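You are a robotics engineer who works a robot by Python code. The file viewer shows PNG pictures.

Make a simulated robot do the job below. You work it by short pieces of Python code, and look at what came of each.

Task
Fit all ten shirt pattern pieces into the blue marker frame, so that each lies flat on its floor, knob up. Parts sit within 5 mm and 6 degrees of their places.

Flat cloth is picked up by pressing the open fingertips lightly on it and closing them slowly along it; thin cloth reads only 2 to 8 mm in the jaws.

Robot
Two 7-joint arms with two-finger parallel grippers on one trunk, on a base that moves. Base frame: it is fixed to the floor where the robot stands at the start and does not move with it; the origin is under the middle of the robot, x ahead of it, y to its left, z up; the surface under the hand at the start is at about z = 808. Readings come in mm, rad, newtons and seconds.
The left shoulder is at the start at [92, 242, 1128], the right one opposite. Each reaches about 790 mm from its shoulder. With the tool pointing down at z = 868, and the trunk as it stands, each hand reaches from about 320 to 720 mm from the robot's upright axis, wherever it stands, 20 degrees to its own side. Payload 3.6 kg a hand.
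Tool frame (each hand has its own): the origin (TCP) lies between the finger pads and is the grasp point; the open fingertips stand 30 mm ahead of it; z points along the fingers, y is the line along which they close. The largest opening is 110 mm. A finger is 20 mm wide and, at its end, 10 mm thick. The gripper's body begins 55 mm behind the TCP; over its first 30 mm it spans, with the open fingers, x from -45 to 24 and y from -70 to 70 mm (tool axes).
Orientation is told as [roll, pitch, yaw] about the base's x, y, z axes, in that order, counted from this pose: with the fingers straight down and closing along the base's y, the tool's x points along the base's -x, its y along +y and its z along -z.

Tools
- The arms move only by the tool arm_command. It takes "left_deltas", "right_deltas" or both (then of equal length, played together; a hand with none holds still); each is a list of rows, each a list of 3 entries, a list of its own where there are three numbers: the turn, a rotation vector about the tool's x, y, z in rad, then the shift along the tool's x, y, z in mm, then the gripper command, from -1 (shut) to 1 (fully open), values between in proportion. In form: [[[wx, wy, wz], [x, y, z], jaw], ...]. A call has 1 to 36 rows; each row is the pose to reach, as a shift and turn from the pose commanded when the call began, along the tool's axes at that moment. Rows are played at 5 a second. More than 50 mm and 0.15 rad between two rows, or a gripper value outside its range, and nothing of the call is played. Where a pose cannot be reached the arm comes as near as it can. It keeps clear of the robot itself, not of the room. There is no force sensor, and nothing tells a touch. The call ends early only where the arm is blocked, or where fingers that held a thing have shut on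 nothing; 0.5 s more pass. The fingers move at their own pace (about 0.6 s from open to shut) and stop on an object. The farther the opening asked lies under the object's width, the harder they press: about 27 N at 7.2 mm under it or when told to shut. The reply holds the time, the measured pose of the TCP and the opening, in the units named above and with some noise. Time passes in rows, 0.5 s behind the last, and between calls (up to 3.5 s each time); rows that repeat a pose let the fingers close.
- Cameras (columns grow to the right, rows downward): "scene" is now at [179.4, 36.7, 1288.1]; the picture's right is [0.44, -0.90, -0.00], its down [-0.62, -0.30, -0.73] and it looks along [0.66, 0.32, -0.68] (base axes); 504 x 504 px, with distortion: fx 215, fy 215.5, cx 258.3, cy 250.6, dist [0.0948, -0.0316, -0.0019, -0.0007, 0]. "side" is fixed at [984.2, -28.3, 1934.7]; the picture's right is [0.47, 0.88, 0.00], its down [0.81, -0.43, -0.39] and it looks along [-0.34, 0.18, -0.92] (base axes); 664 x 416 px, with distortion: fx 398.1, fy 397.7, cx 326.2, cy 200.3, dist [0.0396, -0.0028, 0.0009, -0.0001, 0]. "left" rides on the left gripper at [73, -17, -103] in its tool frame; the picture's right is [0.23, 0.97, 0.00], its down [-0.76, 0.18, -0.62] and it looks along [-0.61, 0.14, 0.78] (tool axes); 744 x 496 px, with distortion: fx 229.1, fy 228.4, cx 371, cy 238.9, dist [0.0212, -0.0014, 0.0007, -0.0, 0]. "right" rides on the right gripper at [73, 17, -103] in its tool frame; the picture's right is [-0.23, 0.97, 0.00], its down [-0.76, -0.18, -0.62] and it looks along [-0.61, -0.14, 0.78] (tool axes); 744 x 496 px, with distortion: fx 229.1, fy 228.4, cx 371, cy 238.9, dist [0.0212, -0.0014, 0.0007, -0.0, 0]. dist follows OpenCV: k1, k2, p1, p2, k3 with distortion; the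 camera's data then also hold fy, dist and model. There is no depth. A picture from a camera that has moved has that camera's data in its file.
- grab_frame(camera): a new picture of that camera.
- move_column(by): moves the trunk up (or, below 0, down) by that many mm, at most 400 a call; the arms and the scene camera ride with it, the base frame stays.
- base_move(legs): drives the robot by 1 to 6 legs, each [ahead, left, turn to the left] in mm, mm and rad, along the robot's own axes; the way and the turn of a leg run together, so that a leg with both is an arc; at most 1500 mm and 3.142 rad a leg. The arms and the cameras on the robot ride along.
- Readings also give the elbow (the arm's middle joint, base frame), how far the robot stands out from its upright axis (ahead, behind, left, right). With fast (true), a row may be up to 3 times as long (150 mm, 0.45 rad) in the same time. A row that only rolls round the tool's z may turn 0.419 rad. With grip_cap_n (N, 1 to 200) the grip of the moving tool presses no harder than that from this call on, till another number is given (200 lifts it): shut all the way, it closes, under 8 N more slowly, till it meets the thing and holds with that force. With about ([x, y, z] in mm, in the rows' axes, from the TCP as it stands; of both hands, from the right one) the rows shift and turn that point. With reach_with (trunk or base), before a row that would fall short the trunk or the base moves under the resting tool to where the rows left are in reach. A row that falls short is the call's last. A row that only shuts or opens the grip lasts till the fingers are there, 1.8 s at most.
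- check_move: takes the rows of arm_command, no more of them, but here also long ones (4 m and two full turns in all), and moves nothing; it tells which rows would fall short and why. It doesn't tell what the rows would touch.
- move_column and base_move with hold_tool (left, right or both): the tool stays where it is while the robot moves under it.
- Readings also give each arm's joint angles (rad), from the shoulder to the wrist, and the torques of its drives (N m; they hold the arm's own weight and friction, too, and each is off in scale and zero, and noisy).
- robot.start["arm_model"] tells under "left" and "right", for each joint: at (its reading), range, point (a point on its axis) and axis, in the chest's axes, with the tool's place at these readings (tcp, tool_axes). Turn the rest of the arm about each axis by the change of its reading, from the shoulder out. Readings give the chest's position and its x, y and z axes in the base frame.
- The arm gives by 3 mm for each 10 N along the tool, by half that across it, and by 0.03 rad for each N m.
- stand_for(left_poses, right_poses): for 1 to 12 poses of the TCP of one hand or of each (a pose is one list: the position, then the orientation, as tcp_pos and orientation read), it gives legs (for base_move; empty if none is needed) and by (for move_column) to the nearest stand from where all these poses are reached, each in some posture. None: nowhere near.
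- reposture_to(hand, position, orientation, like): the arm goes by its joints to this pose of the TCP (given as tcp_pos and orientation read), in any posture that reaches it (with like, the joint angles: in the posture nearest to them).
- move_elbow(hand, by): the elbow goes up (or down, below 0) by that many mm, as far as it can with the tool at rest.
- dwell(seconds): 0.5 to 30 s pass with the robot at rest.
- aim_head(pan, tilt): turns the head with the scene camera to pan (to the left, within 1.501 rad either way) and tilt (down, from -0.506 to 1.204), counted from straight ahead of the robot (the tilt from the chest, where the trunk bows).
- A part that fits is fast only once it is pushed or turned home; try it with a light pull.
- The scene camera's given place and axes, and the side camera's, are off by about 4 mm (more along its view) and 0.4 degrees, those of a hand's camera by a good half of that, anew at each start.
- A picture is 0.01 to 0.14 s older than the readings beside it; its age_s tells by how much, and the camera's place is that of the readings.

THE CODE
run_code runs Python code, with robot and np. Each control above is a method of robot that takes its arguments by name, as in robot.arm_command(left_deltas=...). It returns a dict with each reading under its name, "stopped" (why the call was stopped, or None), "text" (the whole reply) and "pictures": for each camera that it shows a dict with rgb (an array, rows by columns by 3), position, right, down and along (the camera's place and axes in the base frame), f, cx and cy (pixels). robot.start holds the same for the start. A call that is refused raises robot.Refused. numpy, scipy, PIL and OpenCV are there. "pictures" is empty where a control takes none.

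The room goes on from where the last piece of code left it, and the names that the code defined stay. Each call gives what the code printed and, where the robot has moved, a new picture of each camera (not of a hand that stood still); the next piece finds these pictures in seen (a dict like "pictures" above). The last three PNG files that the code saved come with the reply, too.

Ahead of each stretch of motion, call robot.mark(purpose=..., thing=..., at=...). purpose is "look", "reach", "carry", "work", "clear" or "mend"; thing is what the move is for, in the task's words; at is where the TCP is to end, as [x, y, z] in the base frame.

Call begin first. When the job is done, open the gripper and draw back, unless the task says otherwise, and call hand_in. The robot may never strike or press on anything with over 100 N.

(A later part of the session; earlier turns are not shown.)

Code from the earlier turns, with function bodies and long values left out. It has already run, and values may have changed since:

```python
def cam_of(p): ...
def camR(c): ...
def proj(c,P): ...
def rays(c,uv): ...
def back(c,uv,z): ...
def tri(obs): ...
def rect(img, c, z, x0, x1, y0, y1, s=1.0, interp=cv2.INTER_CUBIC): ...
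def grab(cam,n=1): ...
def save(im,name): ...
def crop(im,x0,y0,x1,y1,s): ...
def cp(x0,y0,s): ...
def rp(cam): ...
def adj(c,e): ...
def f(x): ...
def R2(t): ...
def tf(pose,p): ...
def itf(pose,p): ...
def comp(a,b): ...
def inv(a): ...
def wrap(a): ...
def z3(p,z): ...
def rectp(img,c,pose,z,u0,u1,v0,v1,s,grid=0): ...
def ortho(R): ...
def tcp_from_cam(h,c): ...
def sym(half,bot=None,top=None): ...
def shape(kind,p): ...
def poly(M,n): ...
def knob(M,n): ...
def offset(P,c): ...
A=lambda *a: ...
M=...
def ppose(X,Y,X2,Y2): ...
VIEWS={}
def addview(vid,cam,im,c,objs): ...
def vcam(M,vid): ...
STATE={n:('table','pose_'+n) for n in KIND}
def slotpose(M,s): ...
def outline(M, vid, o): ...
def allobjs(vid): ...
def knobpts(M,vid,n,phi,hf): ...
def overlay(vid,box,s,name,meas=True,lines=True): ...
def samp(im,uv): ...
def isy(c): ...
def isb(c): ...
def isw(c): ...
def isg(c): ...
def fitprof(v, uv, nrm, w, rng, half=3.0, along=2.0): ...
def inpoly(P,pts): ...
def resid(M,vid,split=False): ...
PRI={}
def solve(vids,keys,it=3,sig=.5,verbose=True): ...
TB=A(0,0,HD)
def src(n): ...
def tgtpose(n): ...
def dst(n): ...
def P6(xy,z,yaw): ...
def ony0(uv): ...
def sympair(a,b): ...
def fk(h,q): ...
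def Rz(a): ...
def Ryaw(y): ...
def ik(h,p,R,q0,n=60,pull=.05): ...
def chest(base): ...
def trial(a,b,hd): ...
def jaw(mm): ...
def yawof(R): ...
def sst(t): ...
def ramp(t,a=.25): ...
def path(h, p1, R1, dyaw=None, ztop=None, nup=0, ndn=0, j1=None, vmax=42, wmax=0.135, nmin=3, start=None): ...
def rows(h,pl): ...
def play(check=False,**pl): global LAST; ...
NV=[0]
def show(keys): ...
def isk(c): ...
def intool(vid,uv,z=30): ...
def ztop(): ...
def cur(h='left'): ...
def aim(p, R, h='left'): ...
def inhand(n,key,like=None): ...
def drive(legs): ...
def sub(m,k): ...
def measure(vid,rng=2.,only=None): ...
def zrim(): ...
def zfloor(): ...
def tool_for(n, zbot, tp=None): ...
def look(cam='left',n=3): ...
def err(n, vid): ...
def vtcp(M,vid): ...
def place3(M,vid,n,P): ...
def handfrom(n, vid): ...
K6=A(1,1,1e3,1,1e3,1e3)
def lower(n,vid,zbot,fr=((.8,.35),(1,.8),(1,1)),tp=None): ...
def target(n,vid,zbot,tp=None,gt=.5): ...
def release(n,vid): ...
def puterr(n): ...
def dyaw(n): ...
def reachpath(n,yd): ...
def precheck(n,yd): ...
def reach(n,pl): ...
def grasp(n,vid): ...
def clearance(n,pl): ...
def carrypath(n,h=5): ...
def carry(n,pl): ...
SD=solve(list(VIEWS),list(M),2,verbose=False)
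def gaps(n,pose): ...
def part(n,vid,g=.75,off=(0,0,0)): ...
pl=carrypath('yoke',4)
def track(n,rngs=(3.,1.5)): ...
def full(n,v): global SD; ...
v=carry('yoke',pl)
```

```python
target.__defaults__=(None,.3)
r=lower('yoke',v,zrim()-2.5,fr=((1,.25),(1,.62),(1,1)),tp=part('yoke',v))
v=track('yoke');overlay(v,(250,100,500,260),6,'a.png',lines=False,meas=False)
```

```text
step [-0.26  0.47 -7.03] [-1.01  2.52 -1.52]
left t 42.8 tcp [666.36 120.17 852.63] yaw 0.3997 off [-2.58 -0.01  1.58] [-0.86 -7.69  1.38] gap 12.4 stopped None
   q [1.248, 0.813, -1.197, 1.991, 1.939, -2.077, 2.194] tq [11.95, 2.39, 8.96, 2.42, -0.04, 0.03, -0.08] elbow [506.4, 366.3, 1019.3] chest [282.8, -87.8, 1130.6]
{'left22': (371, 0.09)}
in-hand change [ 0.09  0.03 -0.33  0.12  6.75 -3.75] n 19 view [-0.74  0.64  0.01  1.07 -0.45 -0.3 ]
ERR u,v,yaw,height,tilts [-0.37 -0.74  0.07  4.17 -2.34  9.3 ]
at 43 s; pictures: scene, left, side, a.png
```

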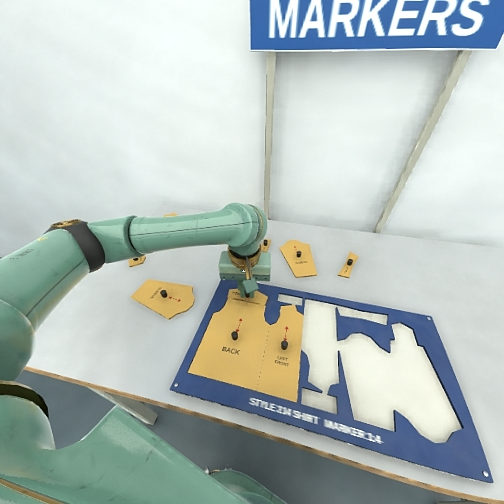

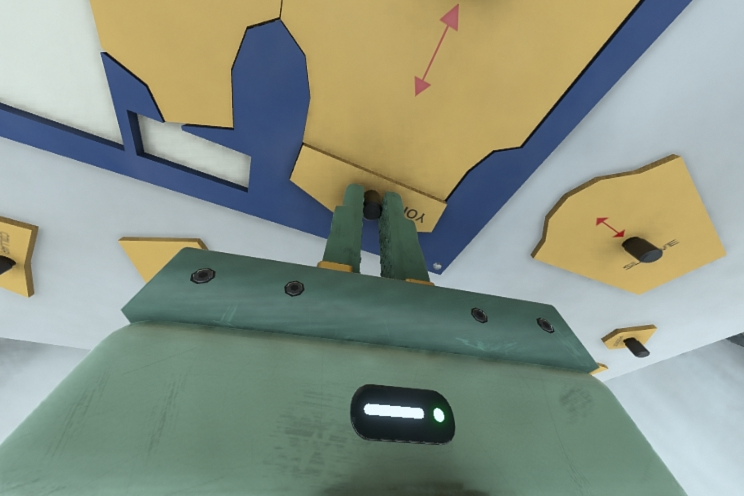

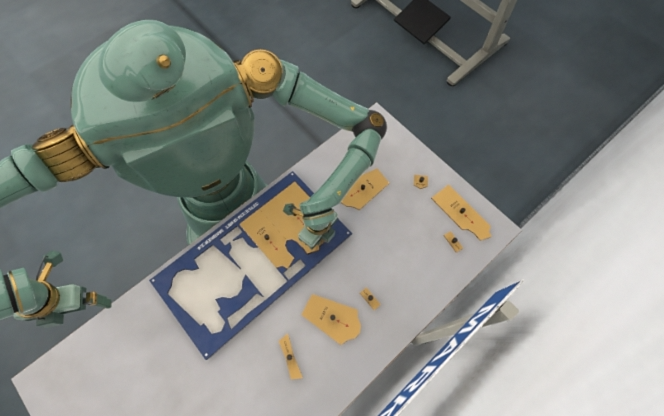

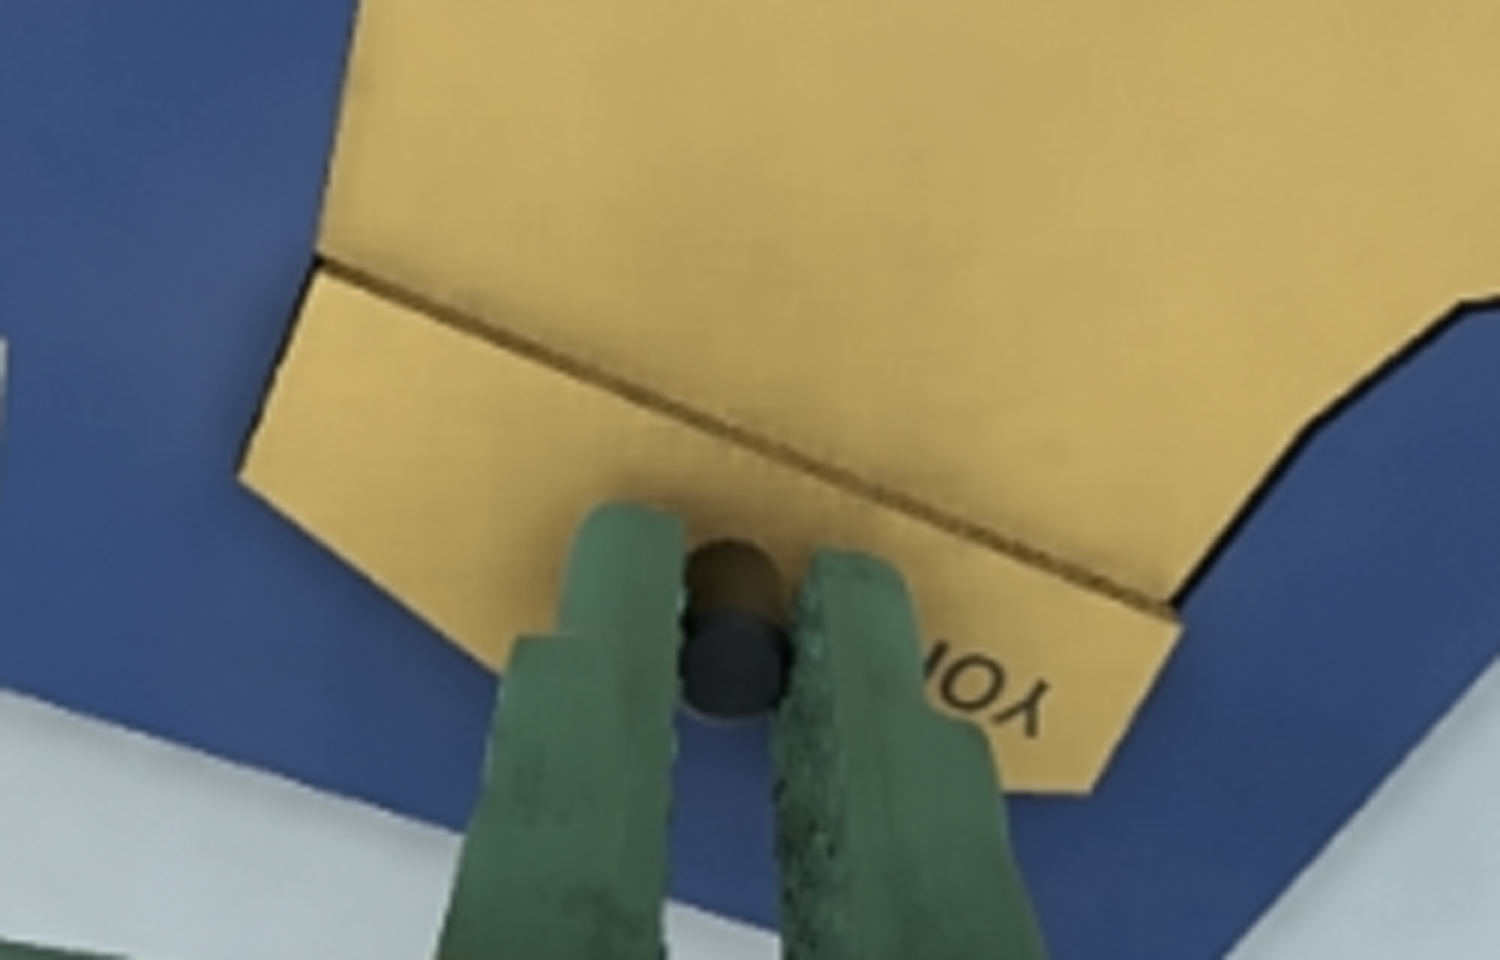

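```python
def part(n,vid,g=.65,off=(0,0,0)):
    e=err(n,vid);tp=tgtpose(n);off=np.array(off,float);k=off+(e[:3]-off)*(1-A(g,g,.8));k[:2]=off[:2]+np.clip(k[:2]-off[:2],-.45,.45)
    return np.r_[tp[:2]+R2(M['frame'][2])@k[:2],tp[2]+k[2]*1e-3]
r=lower('yoke',v,zfloor()-.6,fr=((1,.6),(1,1)),tp=part('yoke',v,g=.5))
v=track('yoke');overlay(v,(250,100,500,260),6,'a.png',lines=False,meas=False)
```

```text
step [ 0.47 -0.06 -4.78] [-1.31  2.56 -0.05]
left t 43.3 tcp [668.27 120.23 848.16] yaw 0.3999 off [-1.14  0.12  1.89] [-3.   -1.72  1.7 ] gap 12.4 stopped None
   q [1.241, 0.808, -1.197, 1.977, 1.934, -2.07, 2.18] tq [12.24, 1.6, 8.16, 1.89, -0.08, 0.0, -0.1] elbow [505.7, 360.3, 1014.9] chest [282.7, -87.7, 1130.7]
{'left23': (369, 0.08)}
in-hand change [ 0.04  0.07 -2.07  0.01  4.85 -1.33] n 18 view [-0.23  0.26 -0.66  1.35  0.18 -0.53]
ERR u,v,yaw,height,tilts [-0.23 -0.17 -0.87 -0.13  1.19 -2.24]
at 43 s; pictures: scene, left, side, a.png
```

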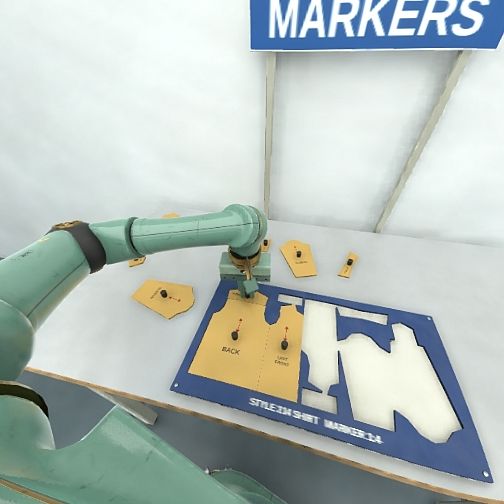

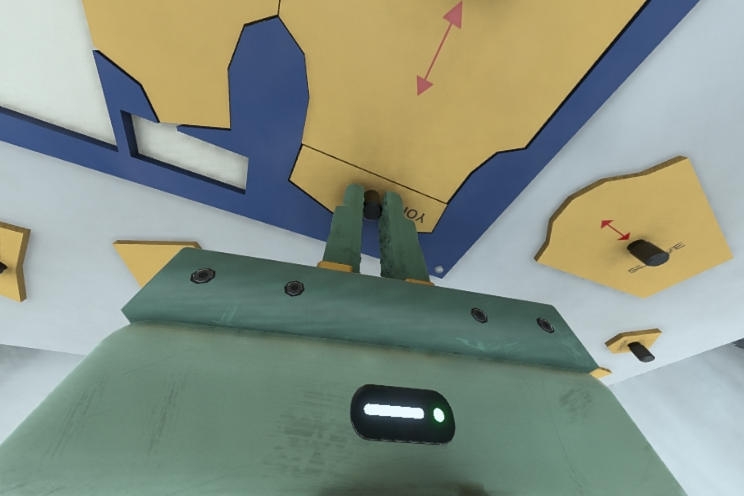

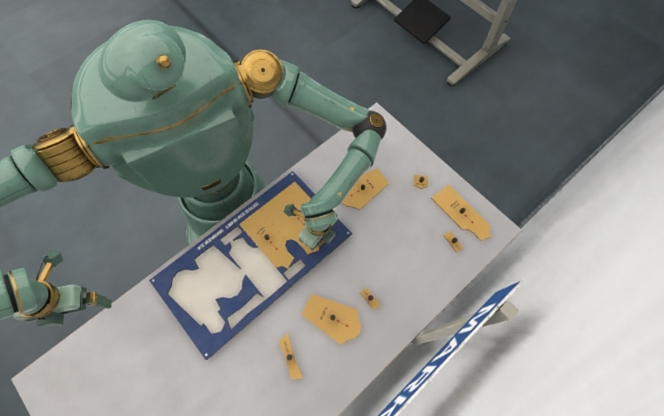

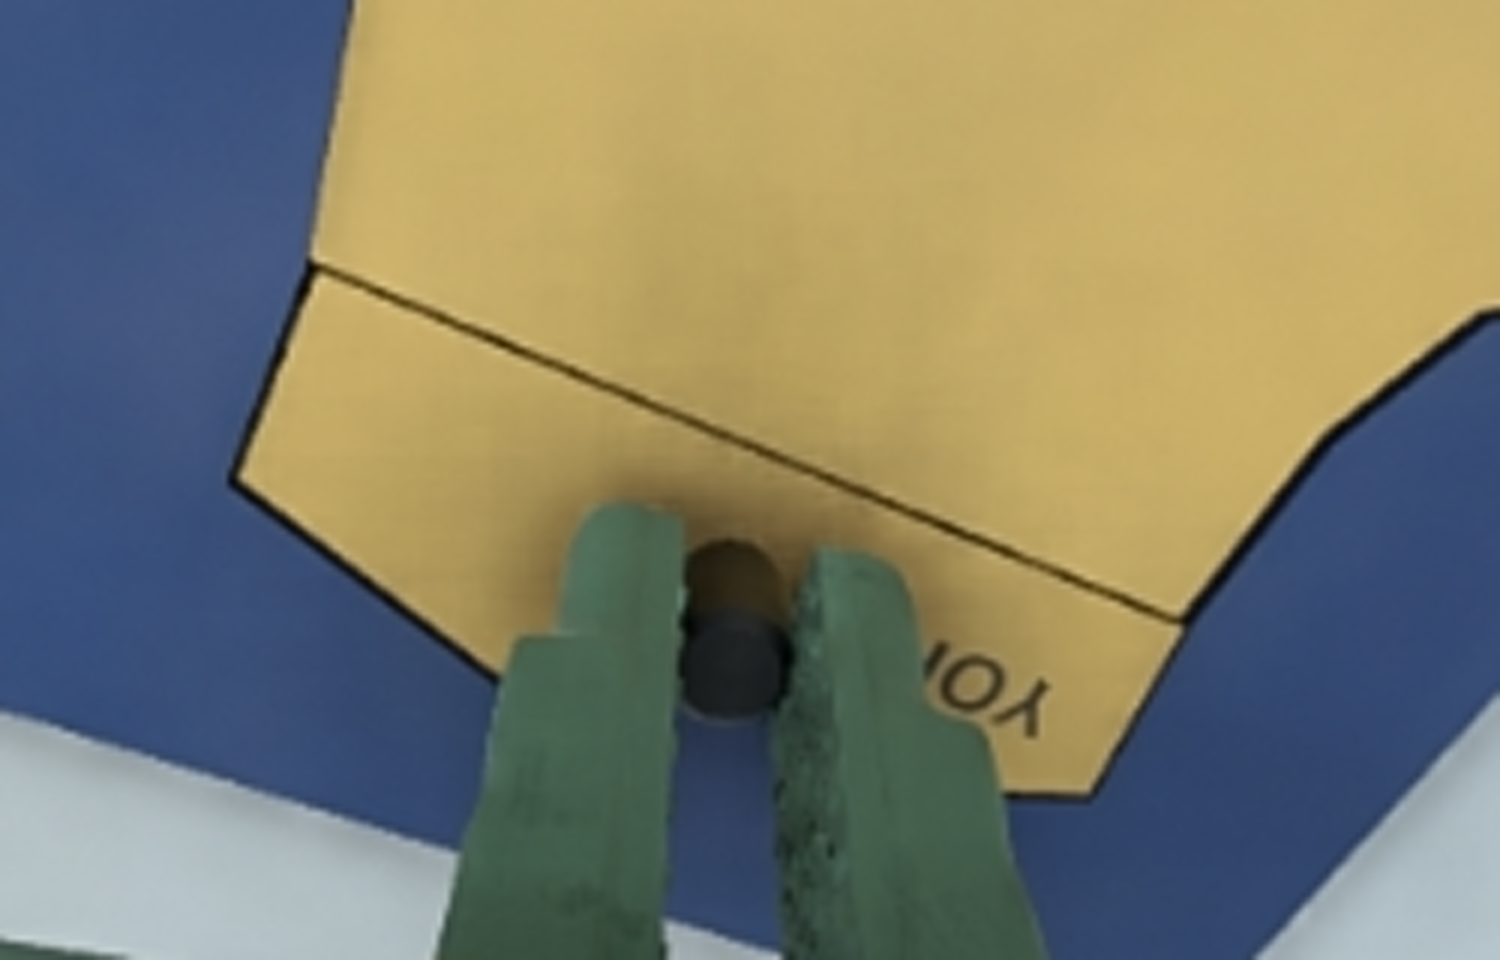

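```python
v=release('yoke',v)
pl=precheck('sl1',-1.34)
```

```text
left t 44.7 tcp [668.44 120.67 885.07] yaw 0.3993 off [-0.98  0.55  0.8 ] [-3.24 -2.04  1.04] gap 37.4 stopped None
   q [1.33, 0.822, -1.19, 2.009, 2.068, -2.147, 2.251] tq [12.3, 1.52, 8.33, 1.29, 0.09, -0.08, -0.06] elbow [516.1, 364.9, 1035.0] chest [282.6, -87.8, 1130.9]
{'left24': (360, 0.09)}
PUT yoke [-0.58 -0.05 -0.77]
sl1 7 23 src yaw 0.10801529585020453
every row is in reach
at 45 s; pictures: scene, left, side
```

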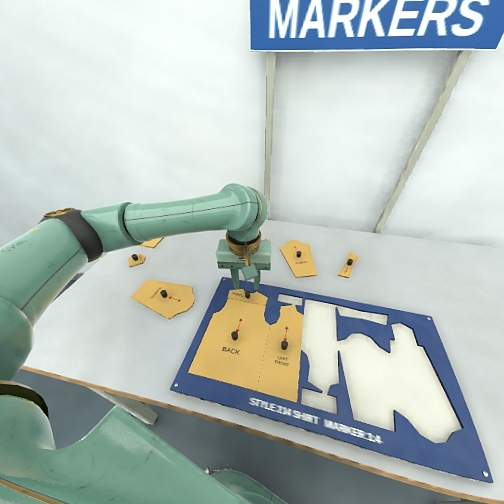

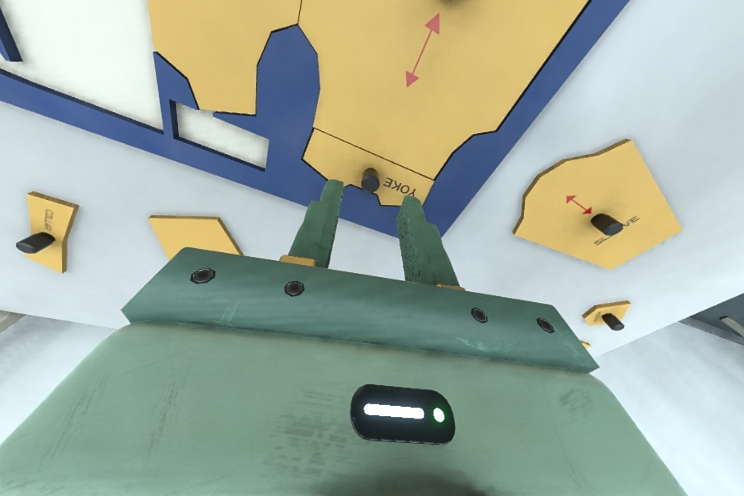

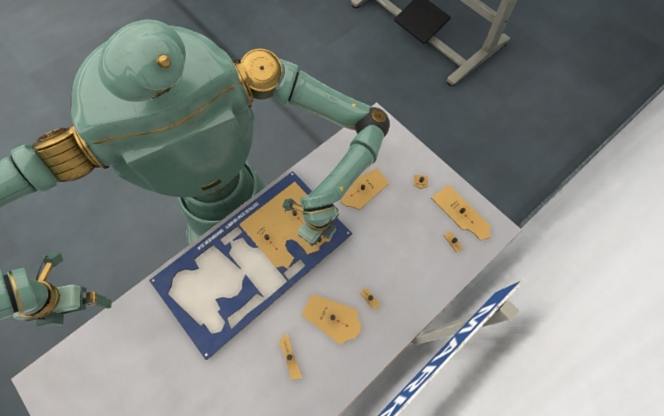

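```python
def pick(n,pl,h=4):
    v=reach(n,pl);overlay(v,(160,40,600,290),3.2,'a.png')
    assert 1.48*np.median(abs(resid(M,v)))<.25 and sum(len(m['uv']) for m in VIEWS[v]['meas'] if m['o']==n)>18
    v=grasp(n,v);return carrypath(n,h)
pl=pick('sl1',pl)
```

```text
left t 46.7 tcp [579.06 320.83 871.54] yaw 0.1063 off [-1.89  2.06  0.16] [ 0.77  1.15 -1.68] gap 37.4 stopped None
   q [0.991, 1.546, -1.009, 2.18, 1.937, -1.679, 1.251] tq [5.86, 7.2, 8.05, 0.45, 0.03, -0.04, -0.08] elbow [333.9, 461.6, 1115.0] chest [282.5, -87.7, 1130.9]
fit 177 0.09192204918080475 knob moved [-0.    0.01] view [-1.15  0.23 -0.87 -0.34 -1.86 -0.17] kn [ 0.  -1.2] shape [31.57 51.36 49.12 33.6  58.1  18.61 75.   80.93]
step [  1.74  -0.62 -31.01]
left t 48.2 tcp [580.95 316.53 842.31] yaw 0.1070 off [-1.73 -1.63  1.94] [-0.62  1.11 -1.06] gap 13.0 stopped None
   q [0.939, 1.506, -1.044, 2.147, 1.836, -1.604, 1.232] tq [6.66, 7.32, 8.34, 0.97, 0.05, -0.03, -0.09] elbow [339.5, 464.2, 1105.1] chest [282.6, -87.6, 1130.9]
{'left26': (157, 0.08)}
shift [ 0.45 -1.43  0.68] in hand [   0.28   -1.31 3140.3   -35.38   -1.36   -1.82] knob [ 0.28 -0.11]
23 knob clearance {'back': np.float64(21.8), 'yoke': np.float64(21.8), 'lf': np.float64(21.8)}
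every row is in reach
at 48 s; pictures: scene, left, side, a.png
```

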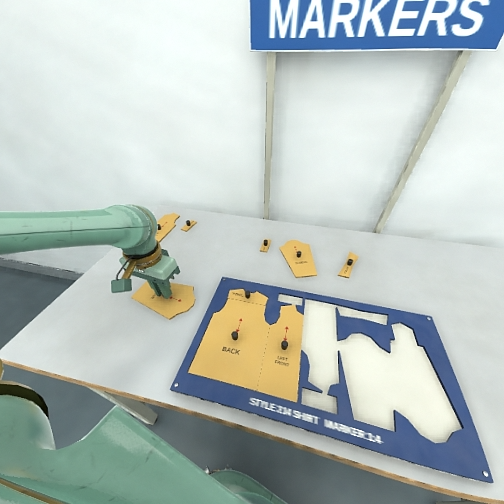

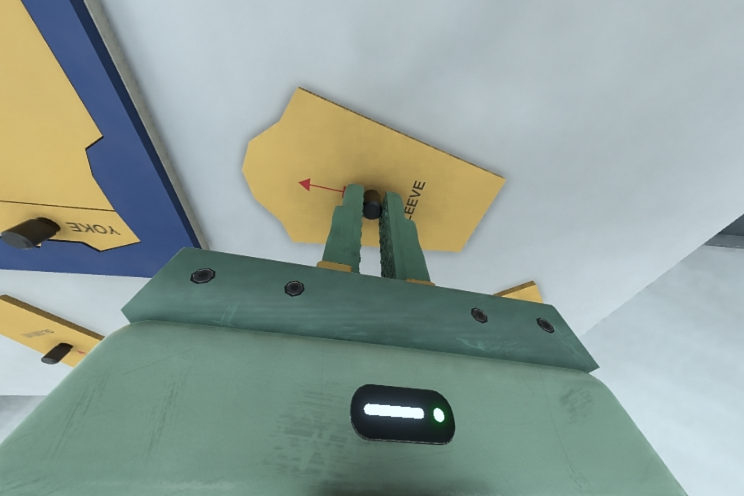

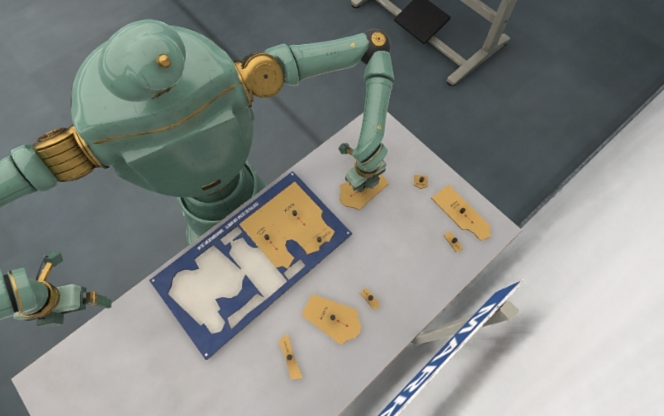

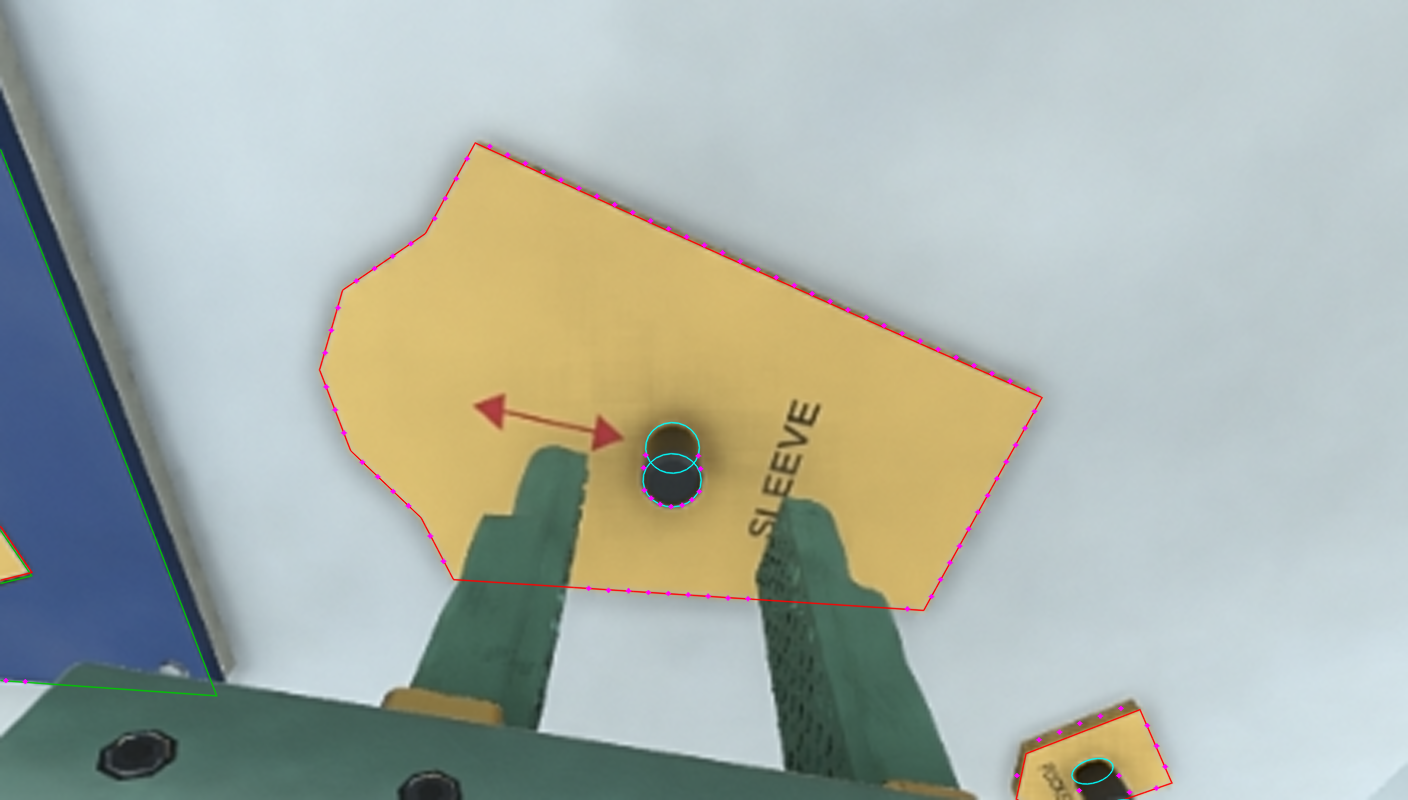

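```python
v=carry('sl1',pl);full('sl1',v)
overlay(v,(100,0,640,300),3,'a.png')
```

```text
left t 53.2 tcp [ 639.28 -256.93  860.24] yaw -1.3439 off [-1.21  0.71  1.47] [-6.07 -3.86 -2.48] gap 13.0 stopped None
   q [1.311, -0.36, -1.276, 1.141, 1.751, -2.203, 0.806] tq [12.93, -4.76, 7.31, 3.57, -0.02, 0.02, -0.08] elbow [555.2, 20.7, 1009.5] chest [283.0, -88.1, 1131.6]
{'left27': (321, 0.11)}
in-hand change [ 0.01  0.02 -0.18  0.07 -1.39 -2.1 ] n 52 view [-1.03  0.76  0.46  0.15 -0.55  0.01]
ERR u,v,yaw,height,tilts [  0.65  -0.88  -3.02  10.56 -10.66   0.78]
refit ERR [  0.65  -0.86  -3.03  10.69 -10.08   1.48] clr [0.7] gaps at nominal {}
at 53 s; pictures: scene, left, side, a.png
```

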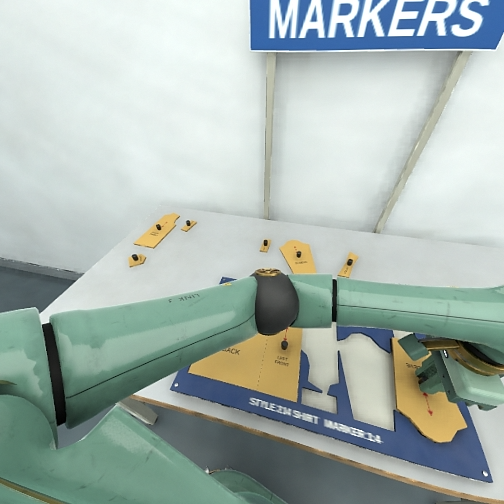

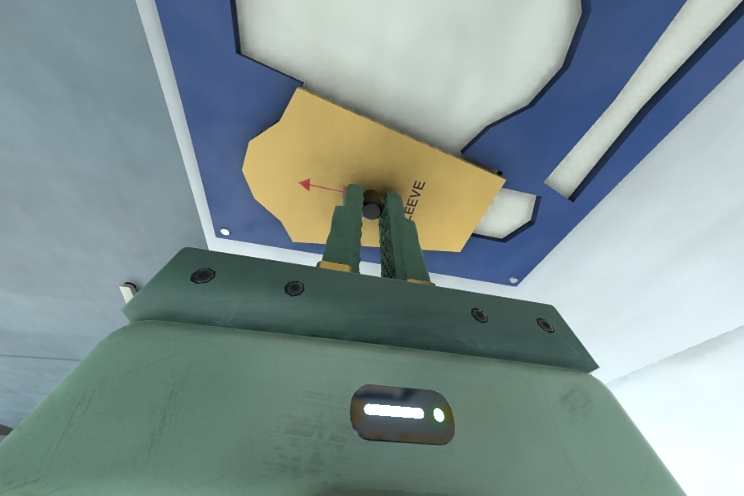

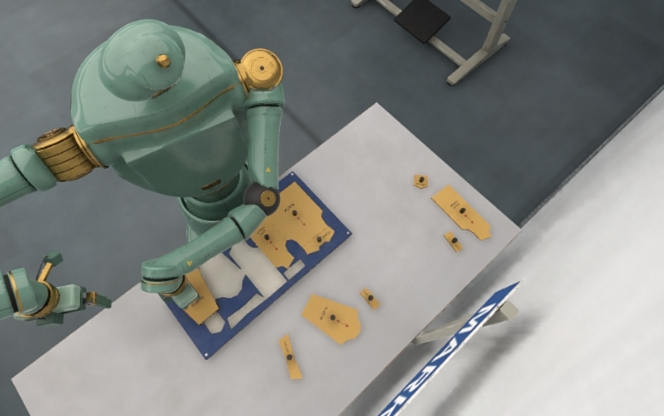

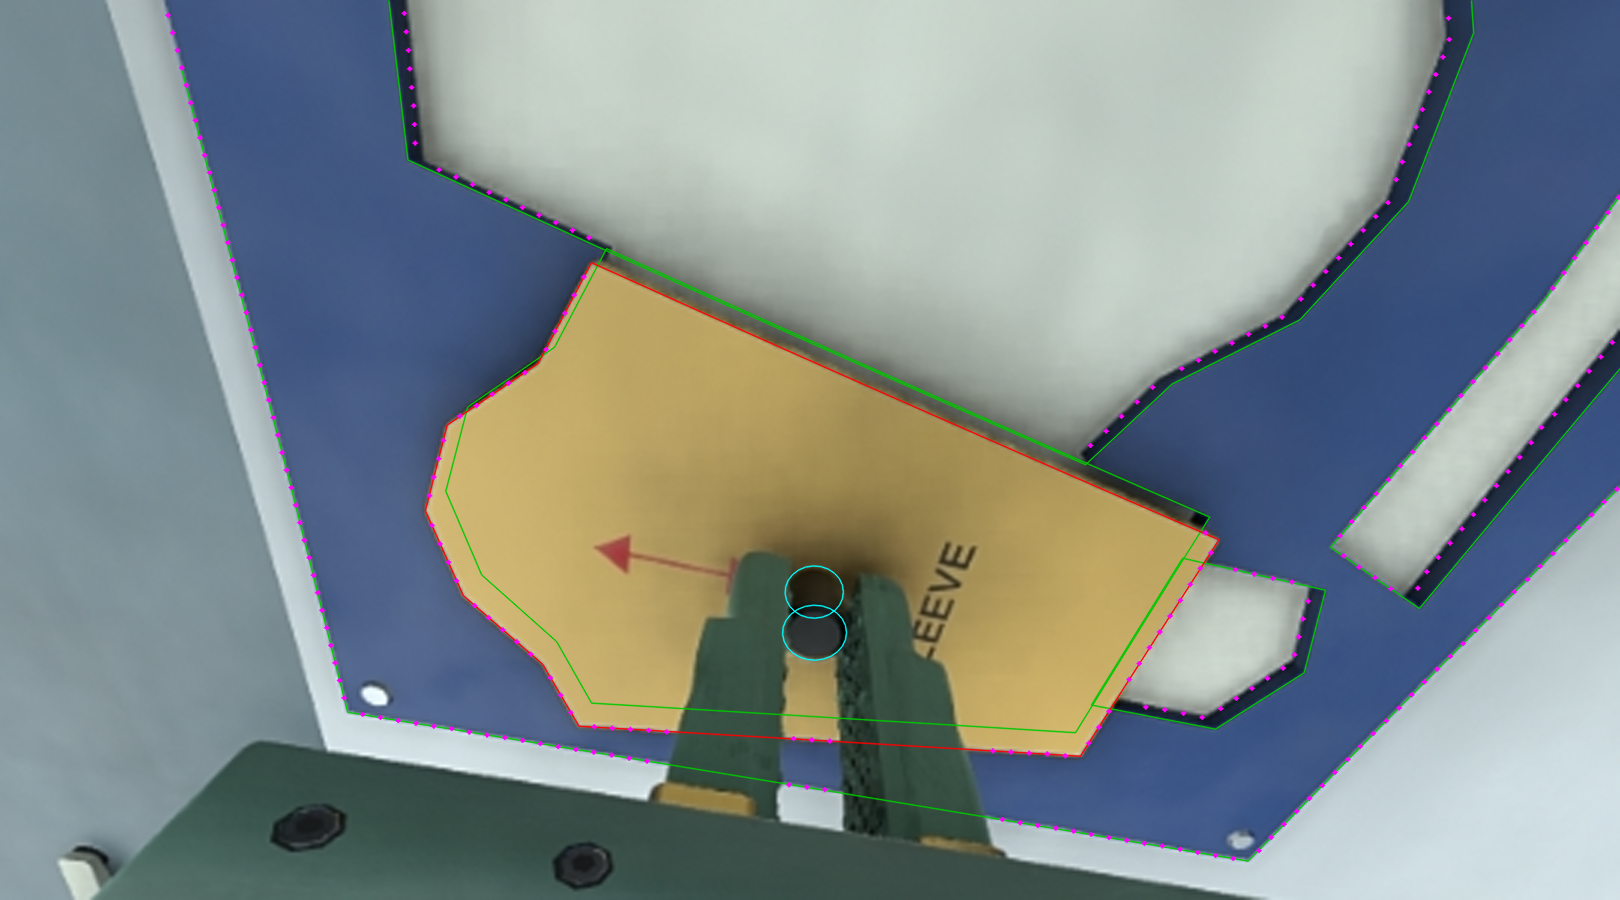

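```python
target.__defaults__=(None,.5)
def enter(n,v,off=(0,0,0),box=(180,50,560,280),s=4):
    lower(n,v,zrim()-2.8,fr=((1,.25),(1,.62),(1,1)),tp=part(n,v,off=off));v=track(n);overlay(v,box,s,'a.png',lines=False,meas=False);return v
def seat(n,v,off=(0,0,0),box=(180,50,560,280),s=4):
    lower(n,v,zfloor()-.7,fr=((1,.6),(1,1)),tp=part(n,v,g=.5,off=off));v=track(n);overlay(v,box,s,'a.png',lines=False,meas=False);return v
def entered(n,v):
    W=outline(M,v,n)[0];top=W[:,2].max()-M['th'][0]-zfloor();print('highest underside corner',round(top,2));return top<4.7
v=enter('sl1',v)
if entered('sl1',v): v=seat('sl1',v,off=(.3,-.3,0))
```

```text
step [ 0.46  0.37 -7.51] [5.08 0.41 2.43]
left t 54.0 tcp [ 639.64 -258.24  854.15] yaw -1.3448 off [-1.31 -0.98  2.89] [-3.24  0.41 -5.81] gap 13.0 stopped None
   q [1.302, -0.365, -1.281, 1.119, 1.735, -2.192, 0.785] tq [12.85, -4.74, 6.8, 4.06, 0.0, -0.02, -0.03] elbow [555.1, 16.8, 1006.9] chest [283.0, -88.3, 1131.6]
{'left28': (358, 0.08)}
in-hand change [-0.04  0.04  0.18  0.07 -2.59 -2.04] n 86 view [ 0.4  -0.83  0.4   0.29  0.33 -0.63]
ERR u,v,yaw,height,tilts [ 0.32  0.21 -2.63  3.78 -1.63  4.52]
highest underside corner 4.15
step [-0.32 -0.09 -4.48] [ 1.3  -2.02  2.11]
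left t 54.8 tcp [ 638.99 -258.15  849.94] yaw -1.3373 off [-1.64 -0.8   3.16] [-2.17 -1.93 -0.48] gap 13.0 stopped None
   q [1.295, -0.368, -1.288, 1.114, 1.719, -2.182, 0.785] tq [11.36, -5.22, 5.61, 3.3, 0.06, 0.1, -0.08] elbow [554.8, 17.3, 1004.9] chest [282.6, -87.9, 1131.8]
{'left29': (326, 0.08)}
in-hand change [ 0.03 -0.01 -0.75 -0.05 -4.91  0.61] n 86 view [ 0.46 -0.28  0.27  0.26  0.57  0.18]
ERR u,v,yaw,height,tilts [ 0.44 -0.08  3.4  -0.09  2.45  1.38]
at 55 s; pictures: scene, left, side, a.png
```

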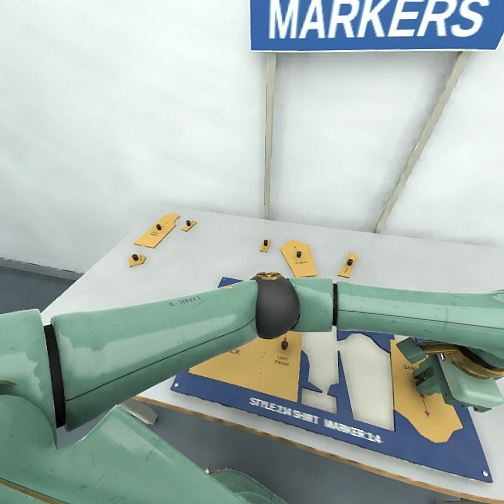

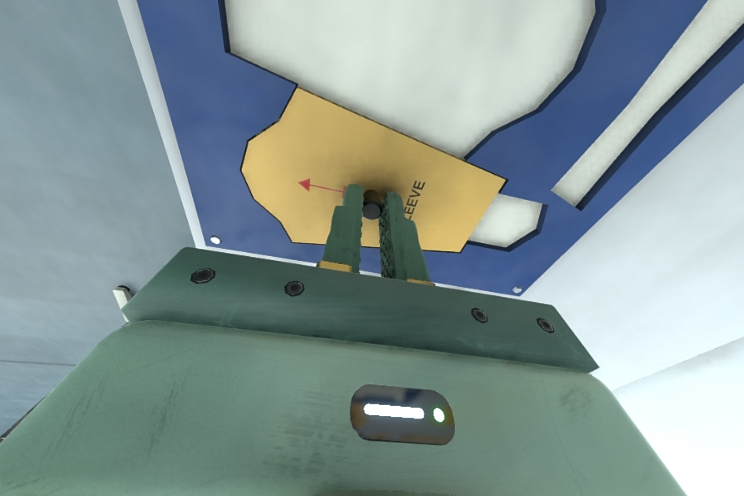

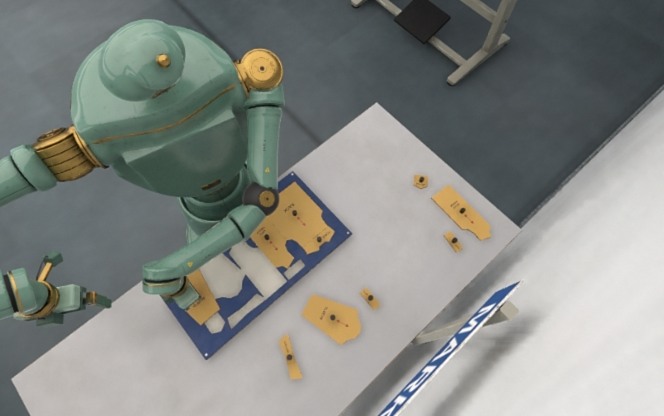

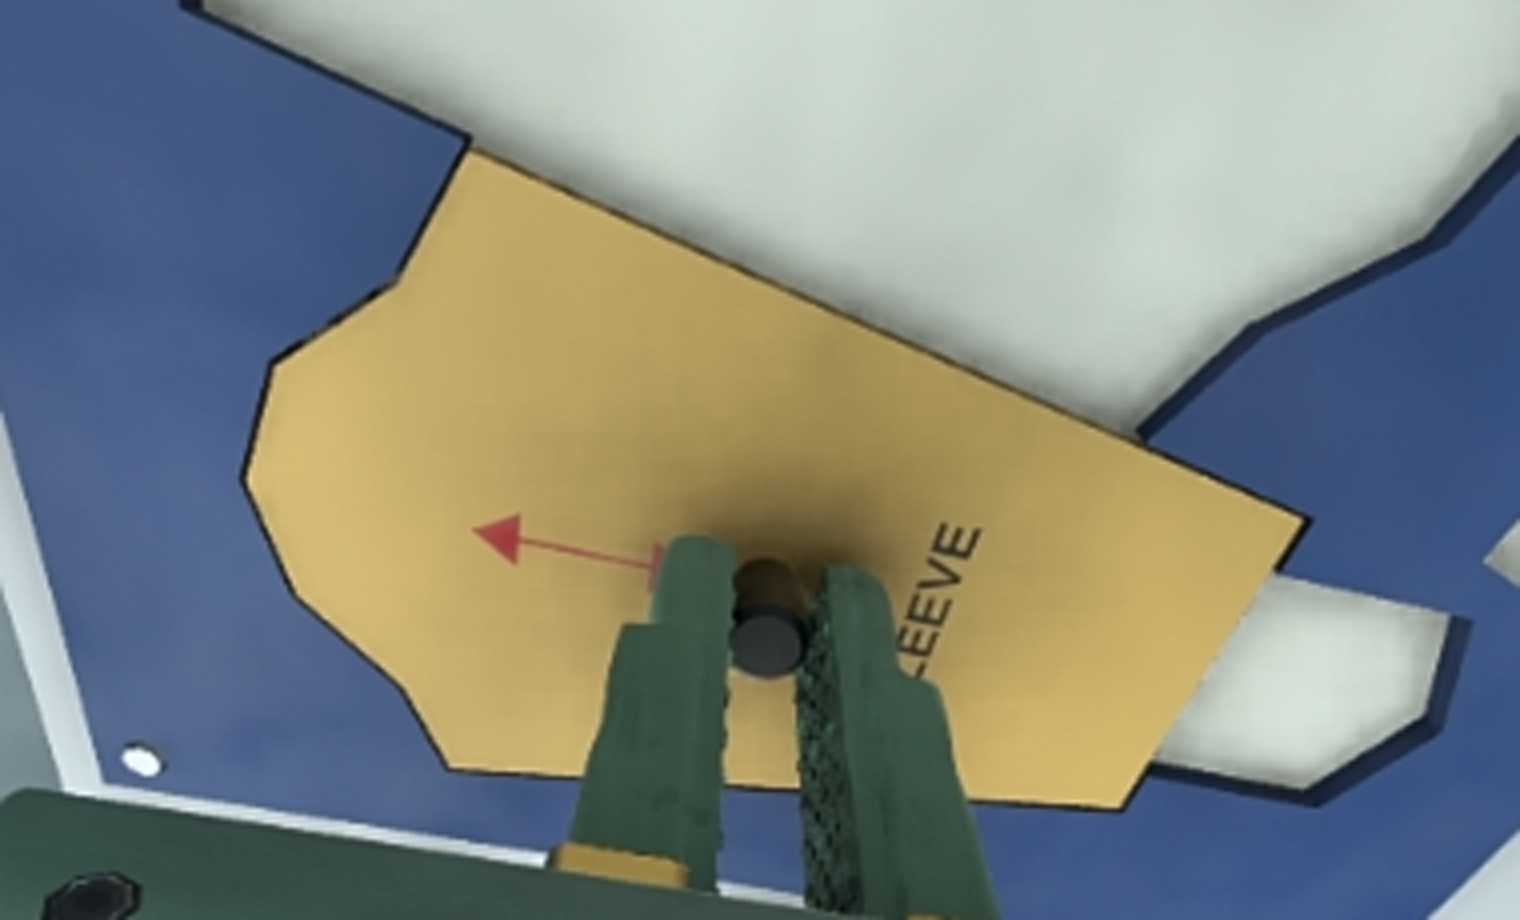

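```python
v=release('sl1',v)
im,c,_=grab('side',3);save(crop(im,130,120,300,260,8),'a.png');save(crop(VIEWS['left17']['im'],0,0,260,440,3),'b.png')
p,e=tri([(vcam(M,'left17'),A(26,310)),(vcam(M,'left18'),A(82,270)),(vcam(M,'left15'),A(50,292)),(vcam(M,'side0'),A(211,185.5))]);print('plate',p,e,itf(TB,p[:2]),p[:2]-A(210,-88))
print('table edge a',[itf(TB,back(vcam(M,'left29'),uv,801.3)[0,:2]) for uv in(A(135,0),A(195,247))])
for st in((225,-110,-.30),(220,-110,-.38),(215,-100,-.45)):
    base=np.r_[tf(TB,st[:2]),st[2]];cp_,cR=chest(base);sh=(cp_+cR@A(19.4,242,0))[:2]
    print(st,base,itf(TB,sh),{n:(round(np.linalg.norm(src(n)-sh)),round(np.linalg.norm(dst(n)-sh))) for n in('rf','cf1','cf2','sl2','collar','pocket')})
print('back was',np.linalg.norm(src('back')-A(302,154)))
```

```text
left t 56.2 tcp [ 640.36 -258.23  886.04] yaw -1.3362 off [-0.27 -0.88  1.26] [-2.3  -1.91  0.62] gap 37.9 stopped None
   q [1.377, -0.367, -1.267, 1.147, 1.847, -2.262, 0.869] tq [13.28, -4.78, 7.07, 3.03, 0.06, -0.06, -0.1] elbow [565.5, 16.2, 1025.5] chest [282.9, -88.2, 1131.7]
{'left30': (293, 0.06)}
PUT sl1 [ 0.5  -0.38  3.7 ]
plate [366.41 -87.86 842.88] [array([ 6.3, -3.3]), array([0.1, 1.3]), array([2.1, 1.9]), array([-0.1, -1.2])] [ 336.59 -169.36] [156.41   0.14]
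table edge a [array([ 439.02, -332.37]), array([ 430.36, -484.76])]
(225, -110, -0.3) [244.2  -55.61  -0.3 ] [425.98  52.63] {'rf': (552, 333), 'cf1': (553, 333), 'cf2': (479, 280), 'sl2': (485, 386), 'collar': (564, 454), 'pocket': (420, 510)}
(220, -110, -0.38) [239.33 -56.75  -0.38] [433.34  36.05] {'rf': (555, 316), 'cf1': (552, 318), 'cf2': (469, 262), 'sl2': (471, 368), 'collar': (548, 437), 'pocket': (426, 492)}
(215, -100, -0.45) [232.18 -48.16  -0.45] [438.03  30.77] {'rf': (554, 309), 'cf1': (550, 311), 'cf2': (463, 256), 'sl2': (465, 361), 'collar': (541, 429), 'pocket': (427, 485)}
back was 552.1158822656581
at 56 s; pictures: scene, left, side, a.png, b.png
```

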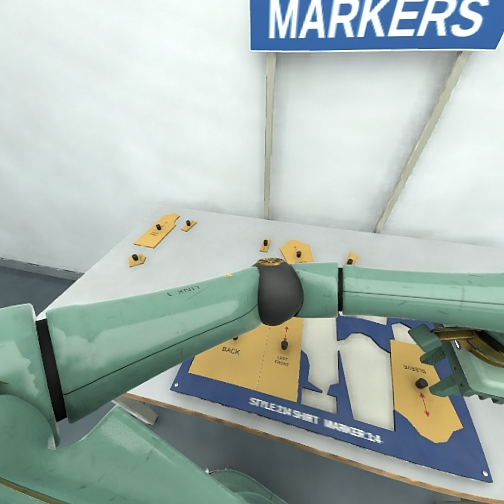

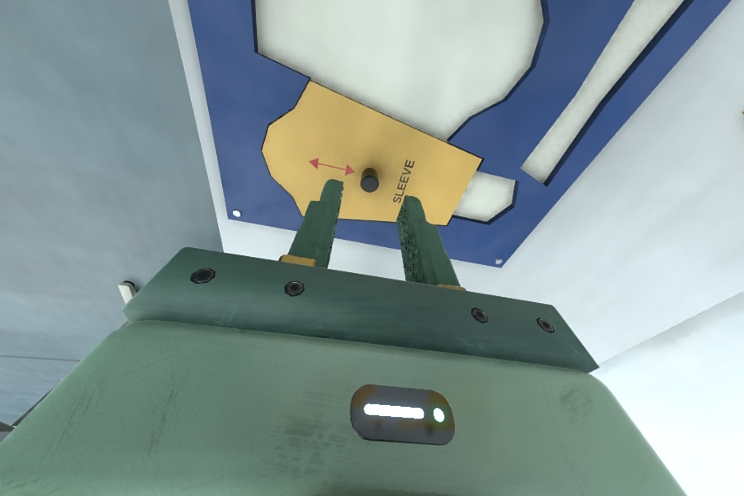

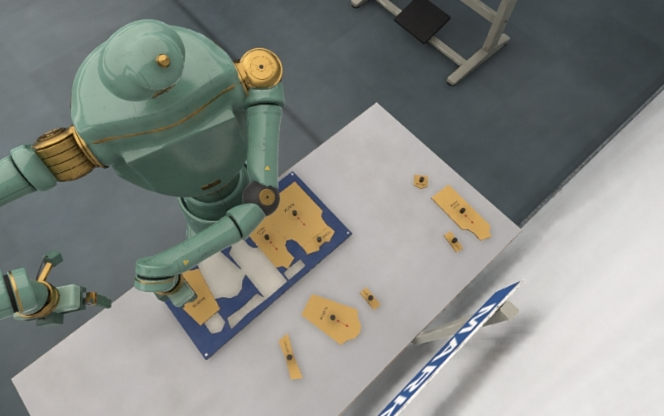

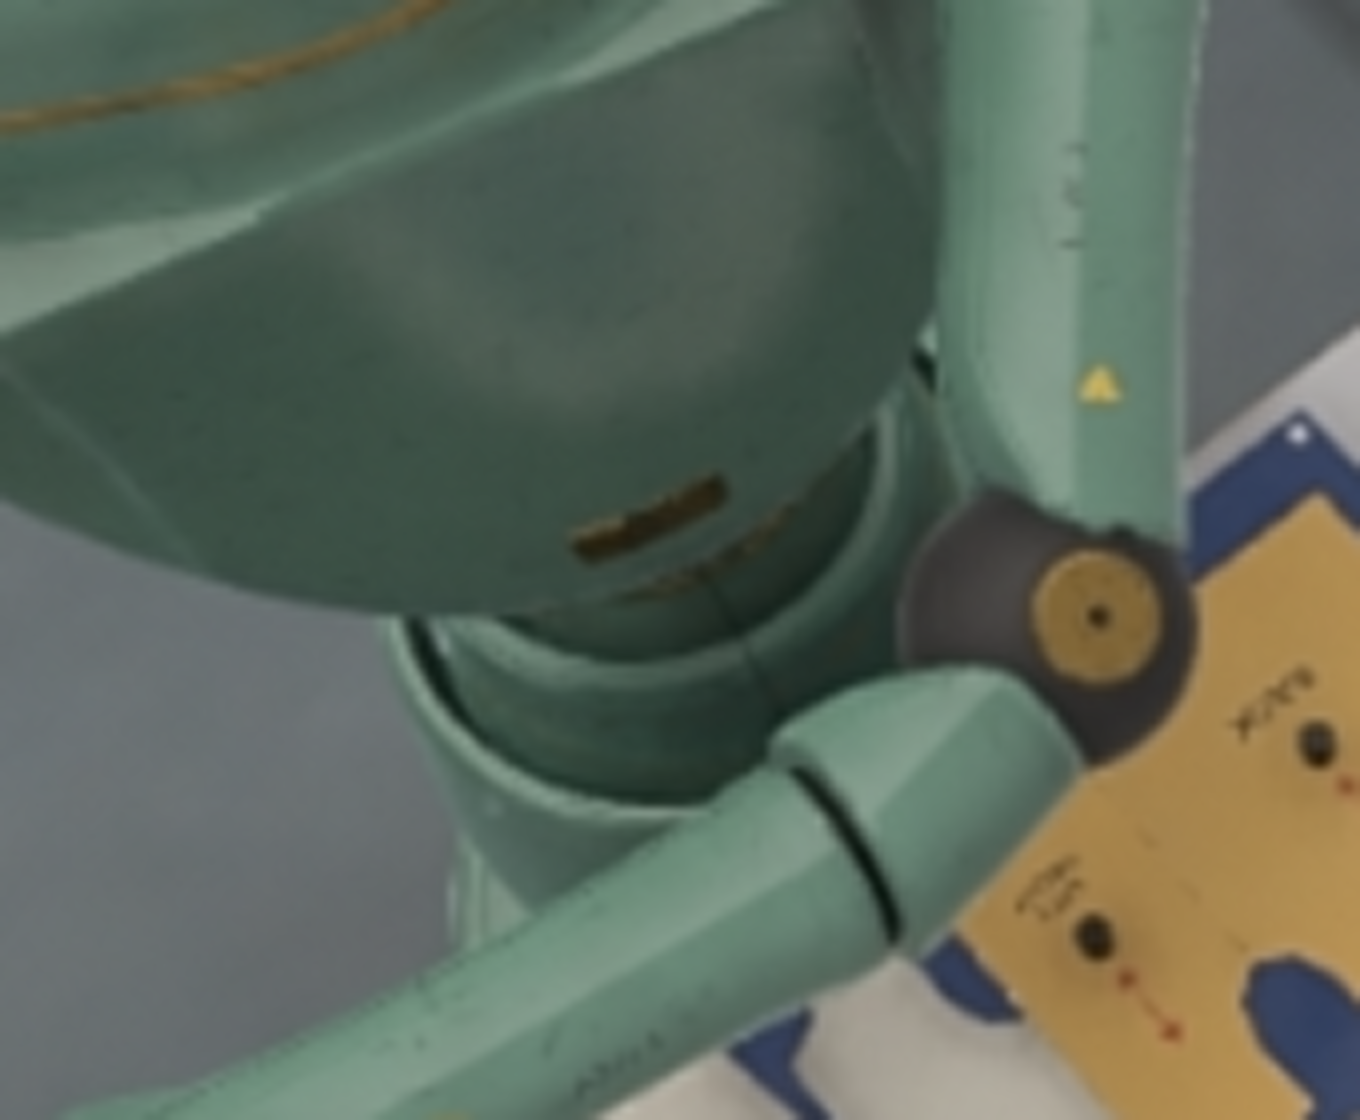

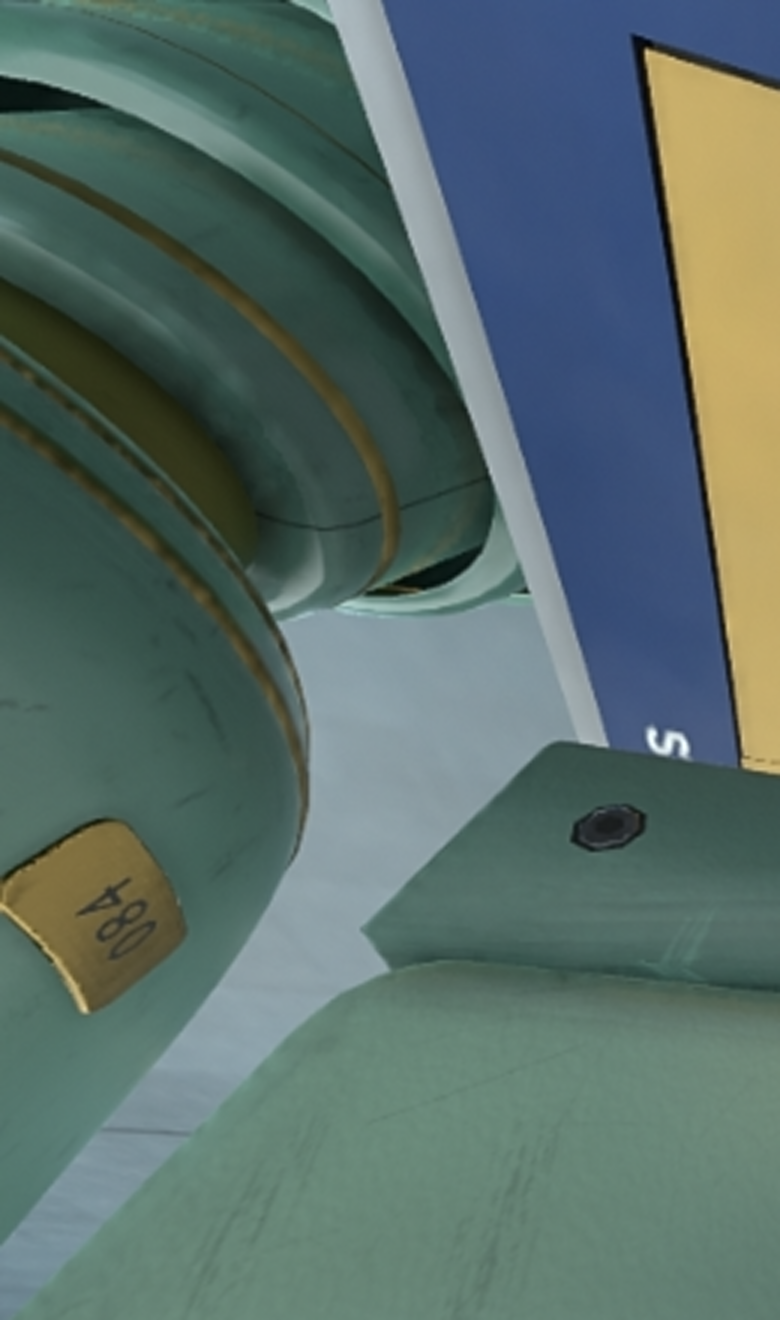

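```python
print(dyaw('cf2'));pl=precheck('cf2',-.4)
b3=cp(0,0,3)
for z in(760,780,800):
    P=back(vcam(M,'left17'),[b3(0,345),b3(100,432),b3(200,530),b3(275,630),b3(308,740)],z)[:,:2]-A(210,-88);print(z,P.round().tolist(),np.linalg.norm(P,axis=1).round())
```

```text
1.6131922670395422
cf2 16 20 src yaw -2.013192267039542
every row is in reach
760 [[94.0, 97.0], [107.0, 81.0], [122.0, 59.0], [133.0, 27.0], [133.0, -23.0]] [135. 135. 135. 136. 135.]
780 [[118.0, 113.0], [129.0, 99.0], [142.0, 79.0], [152.0, 50.0], [152.0, 5.0]] [163. 163. 163. 160. 152.]
800 [[141.0, 129.0], [151.0, 116.0], [163.0, 98.0], [171.0, 73.0], [171.0, 33.0]] [191. 191. 190. 186. 175.]
at 56 s; pictures: scene, side
```

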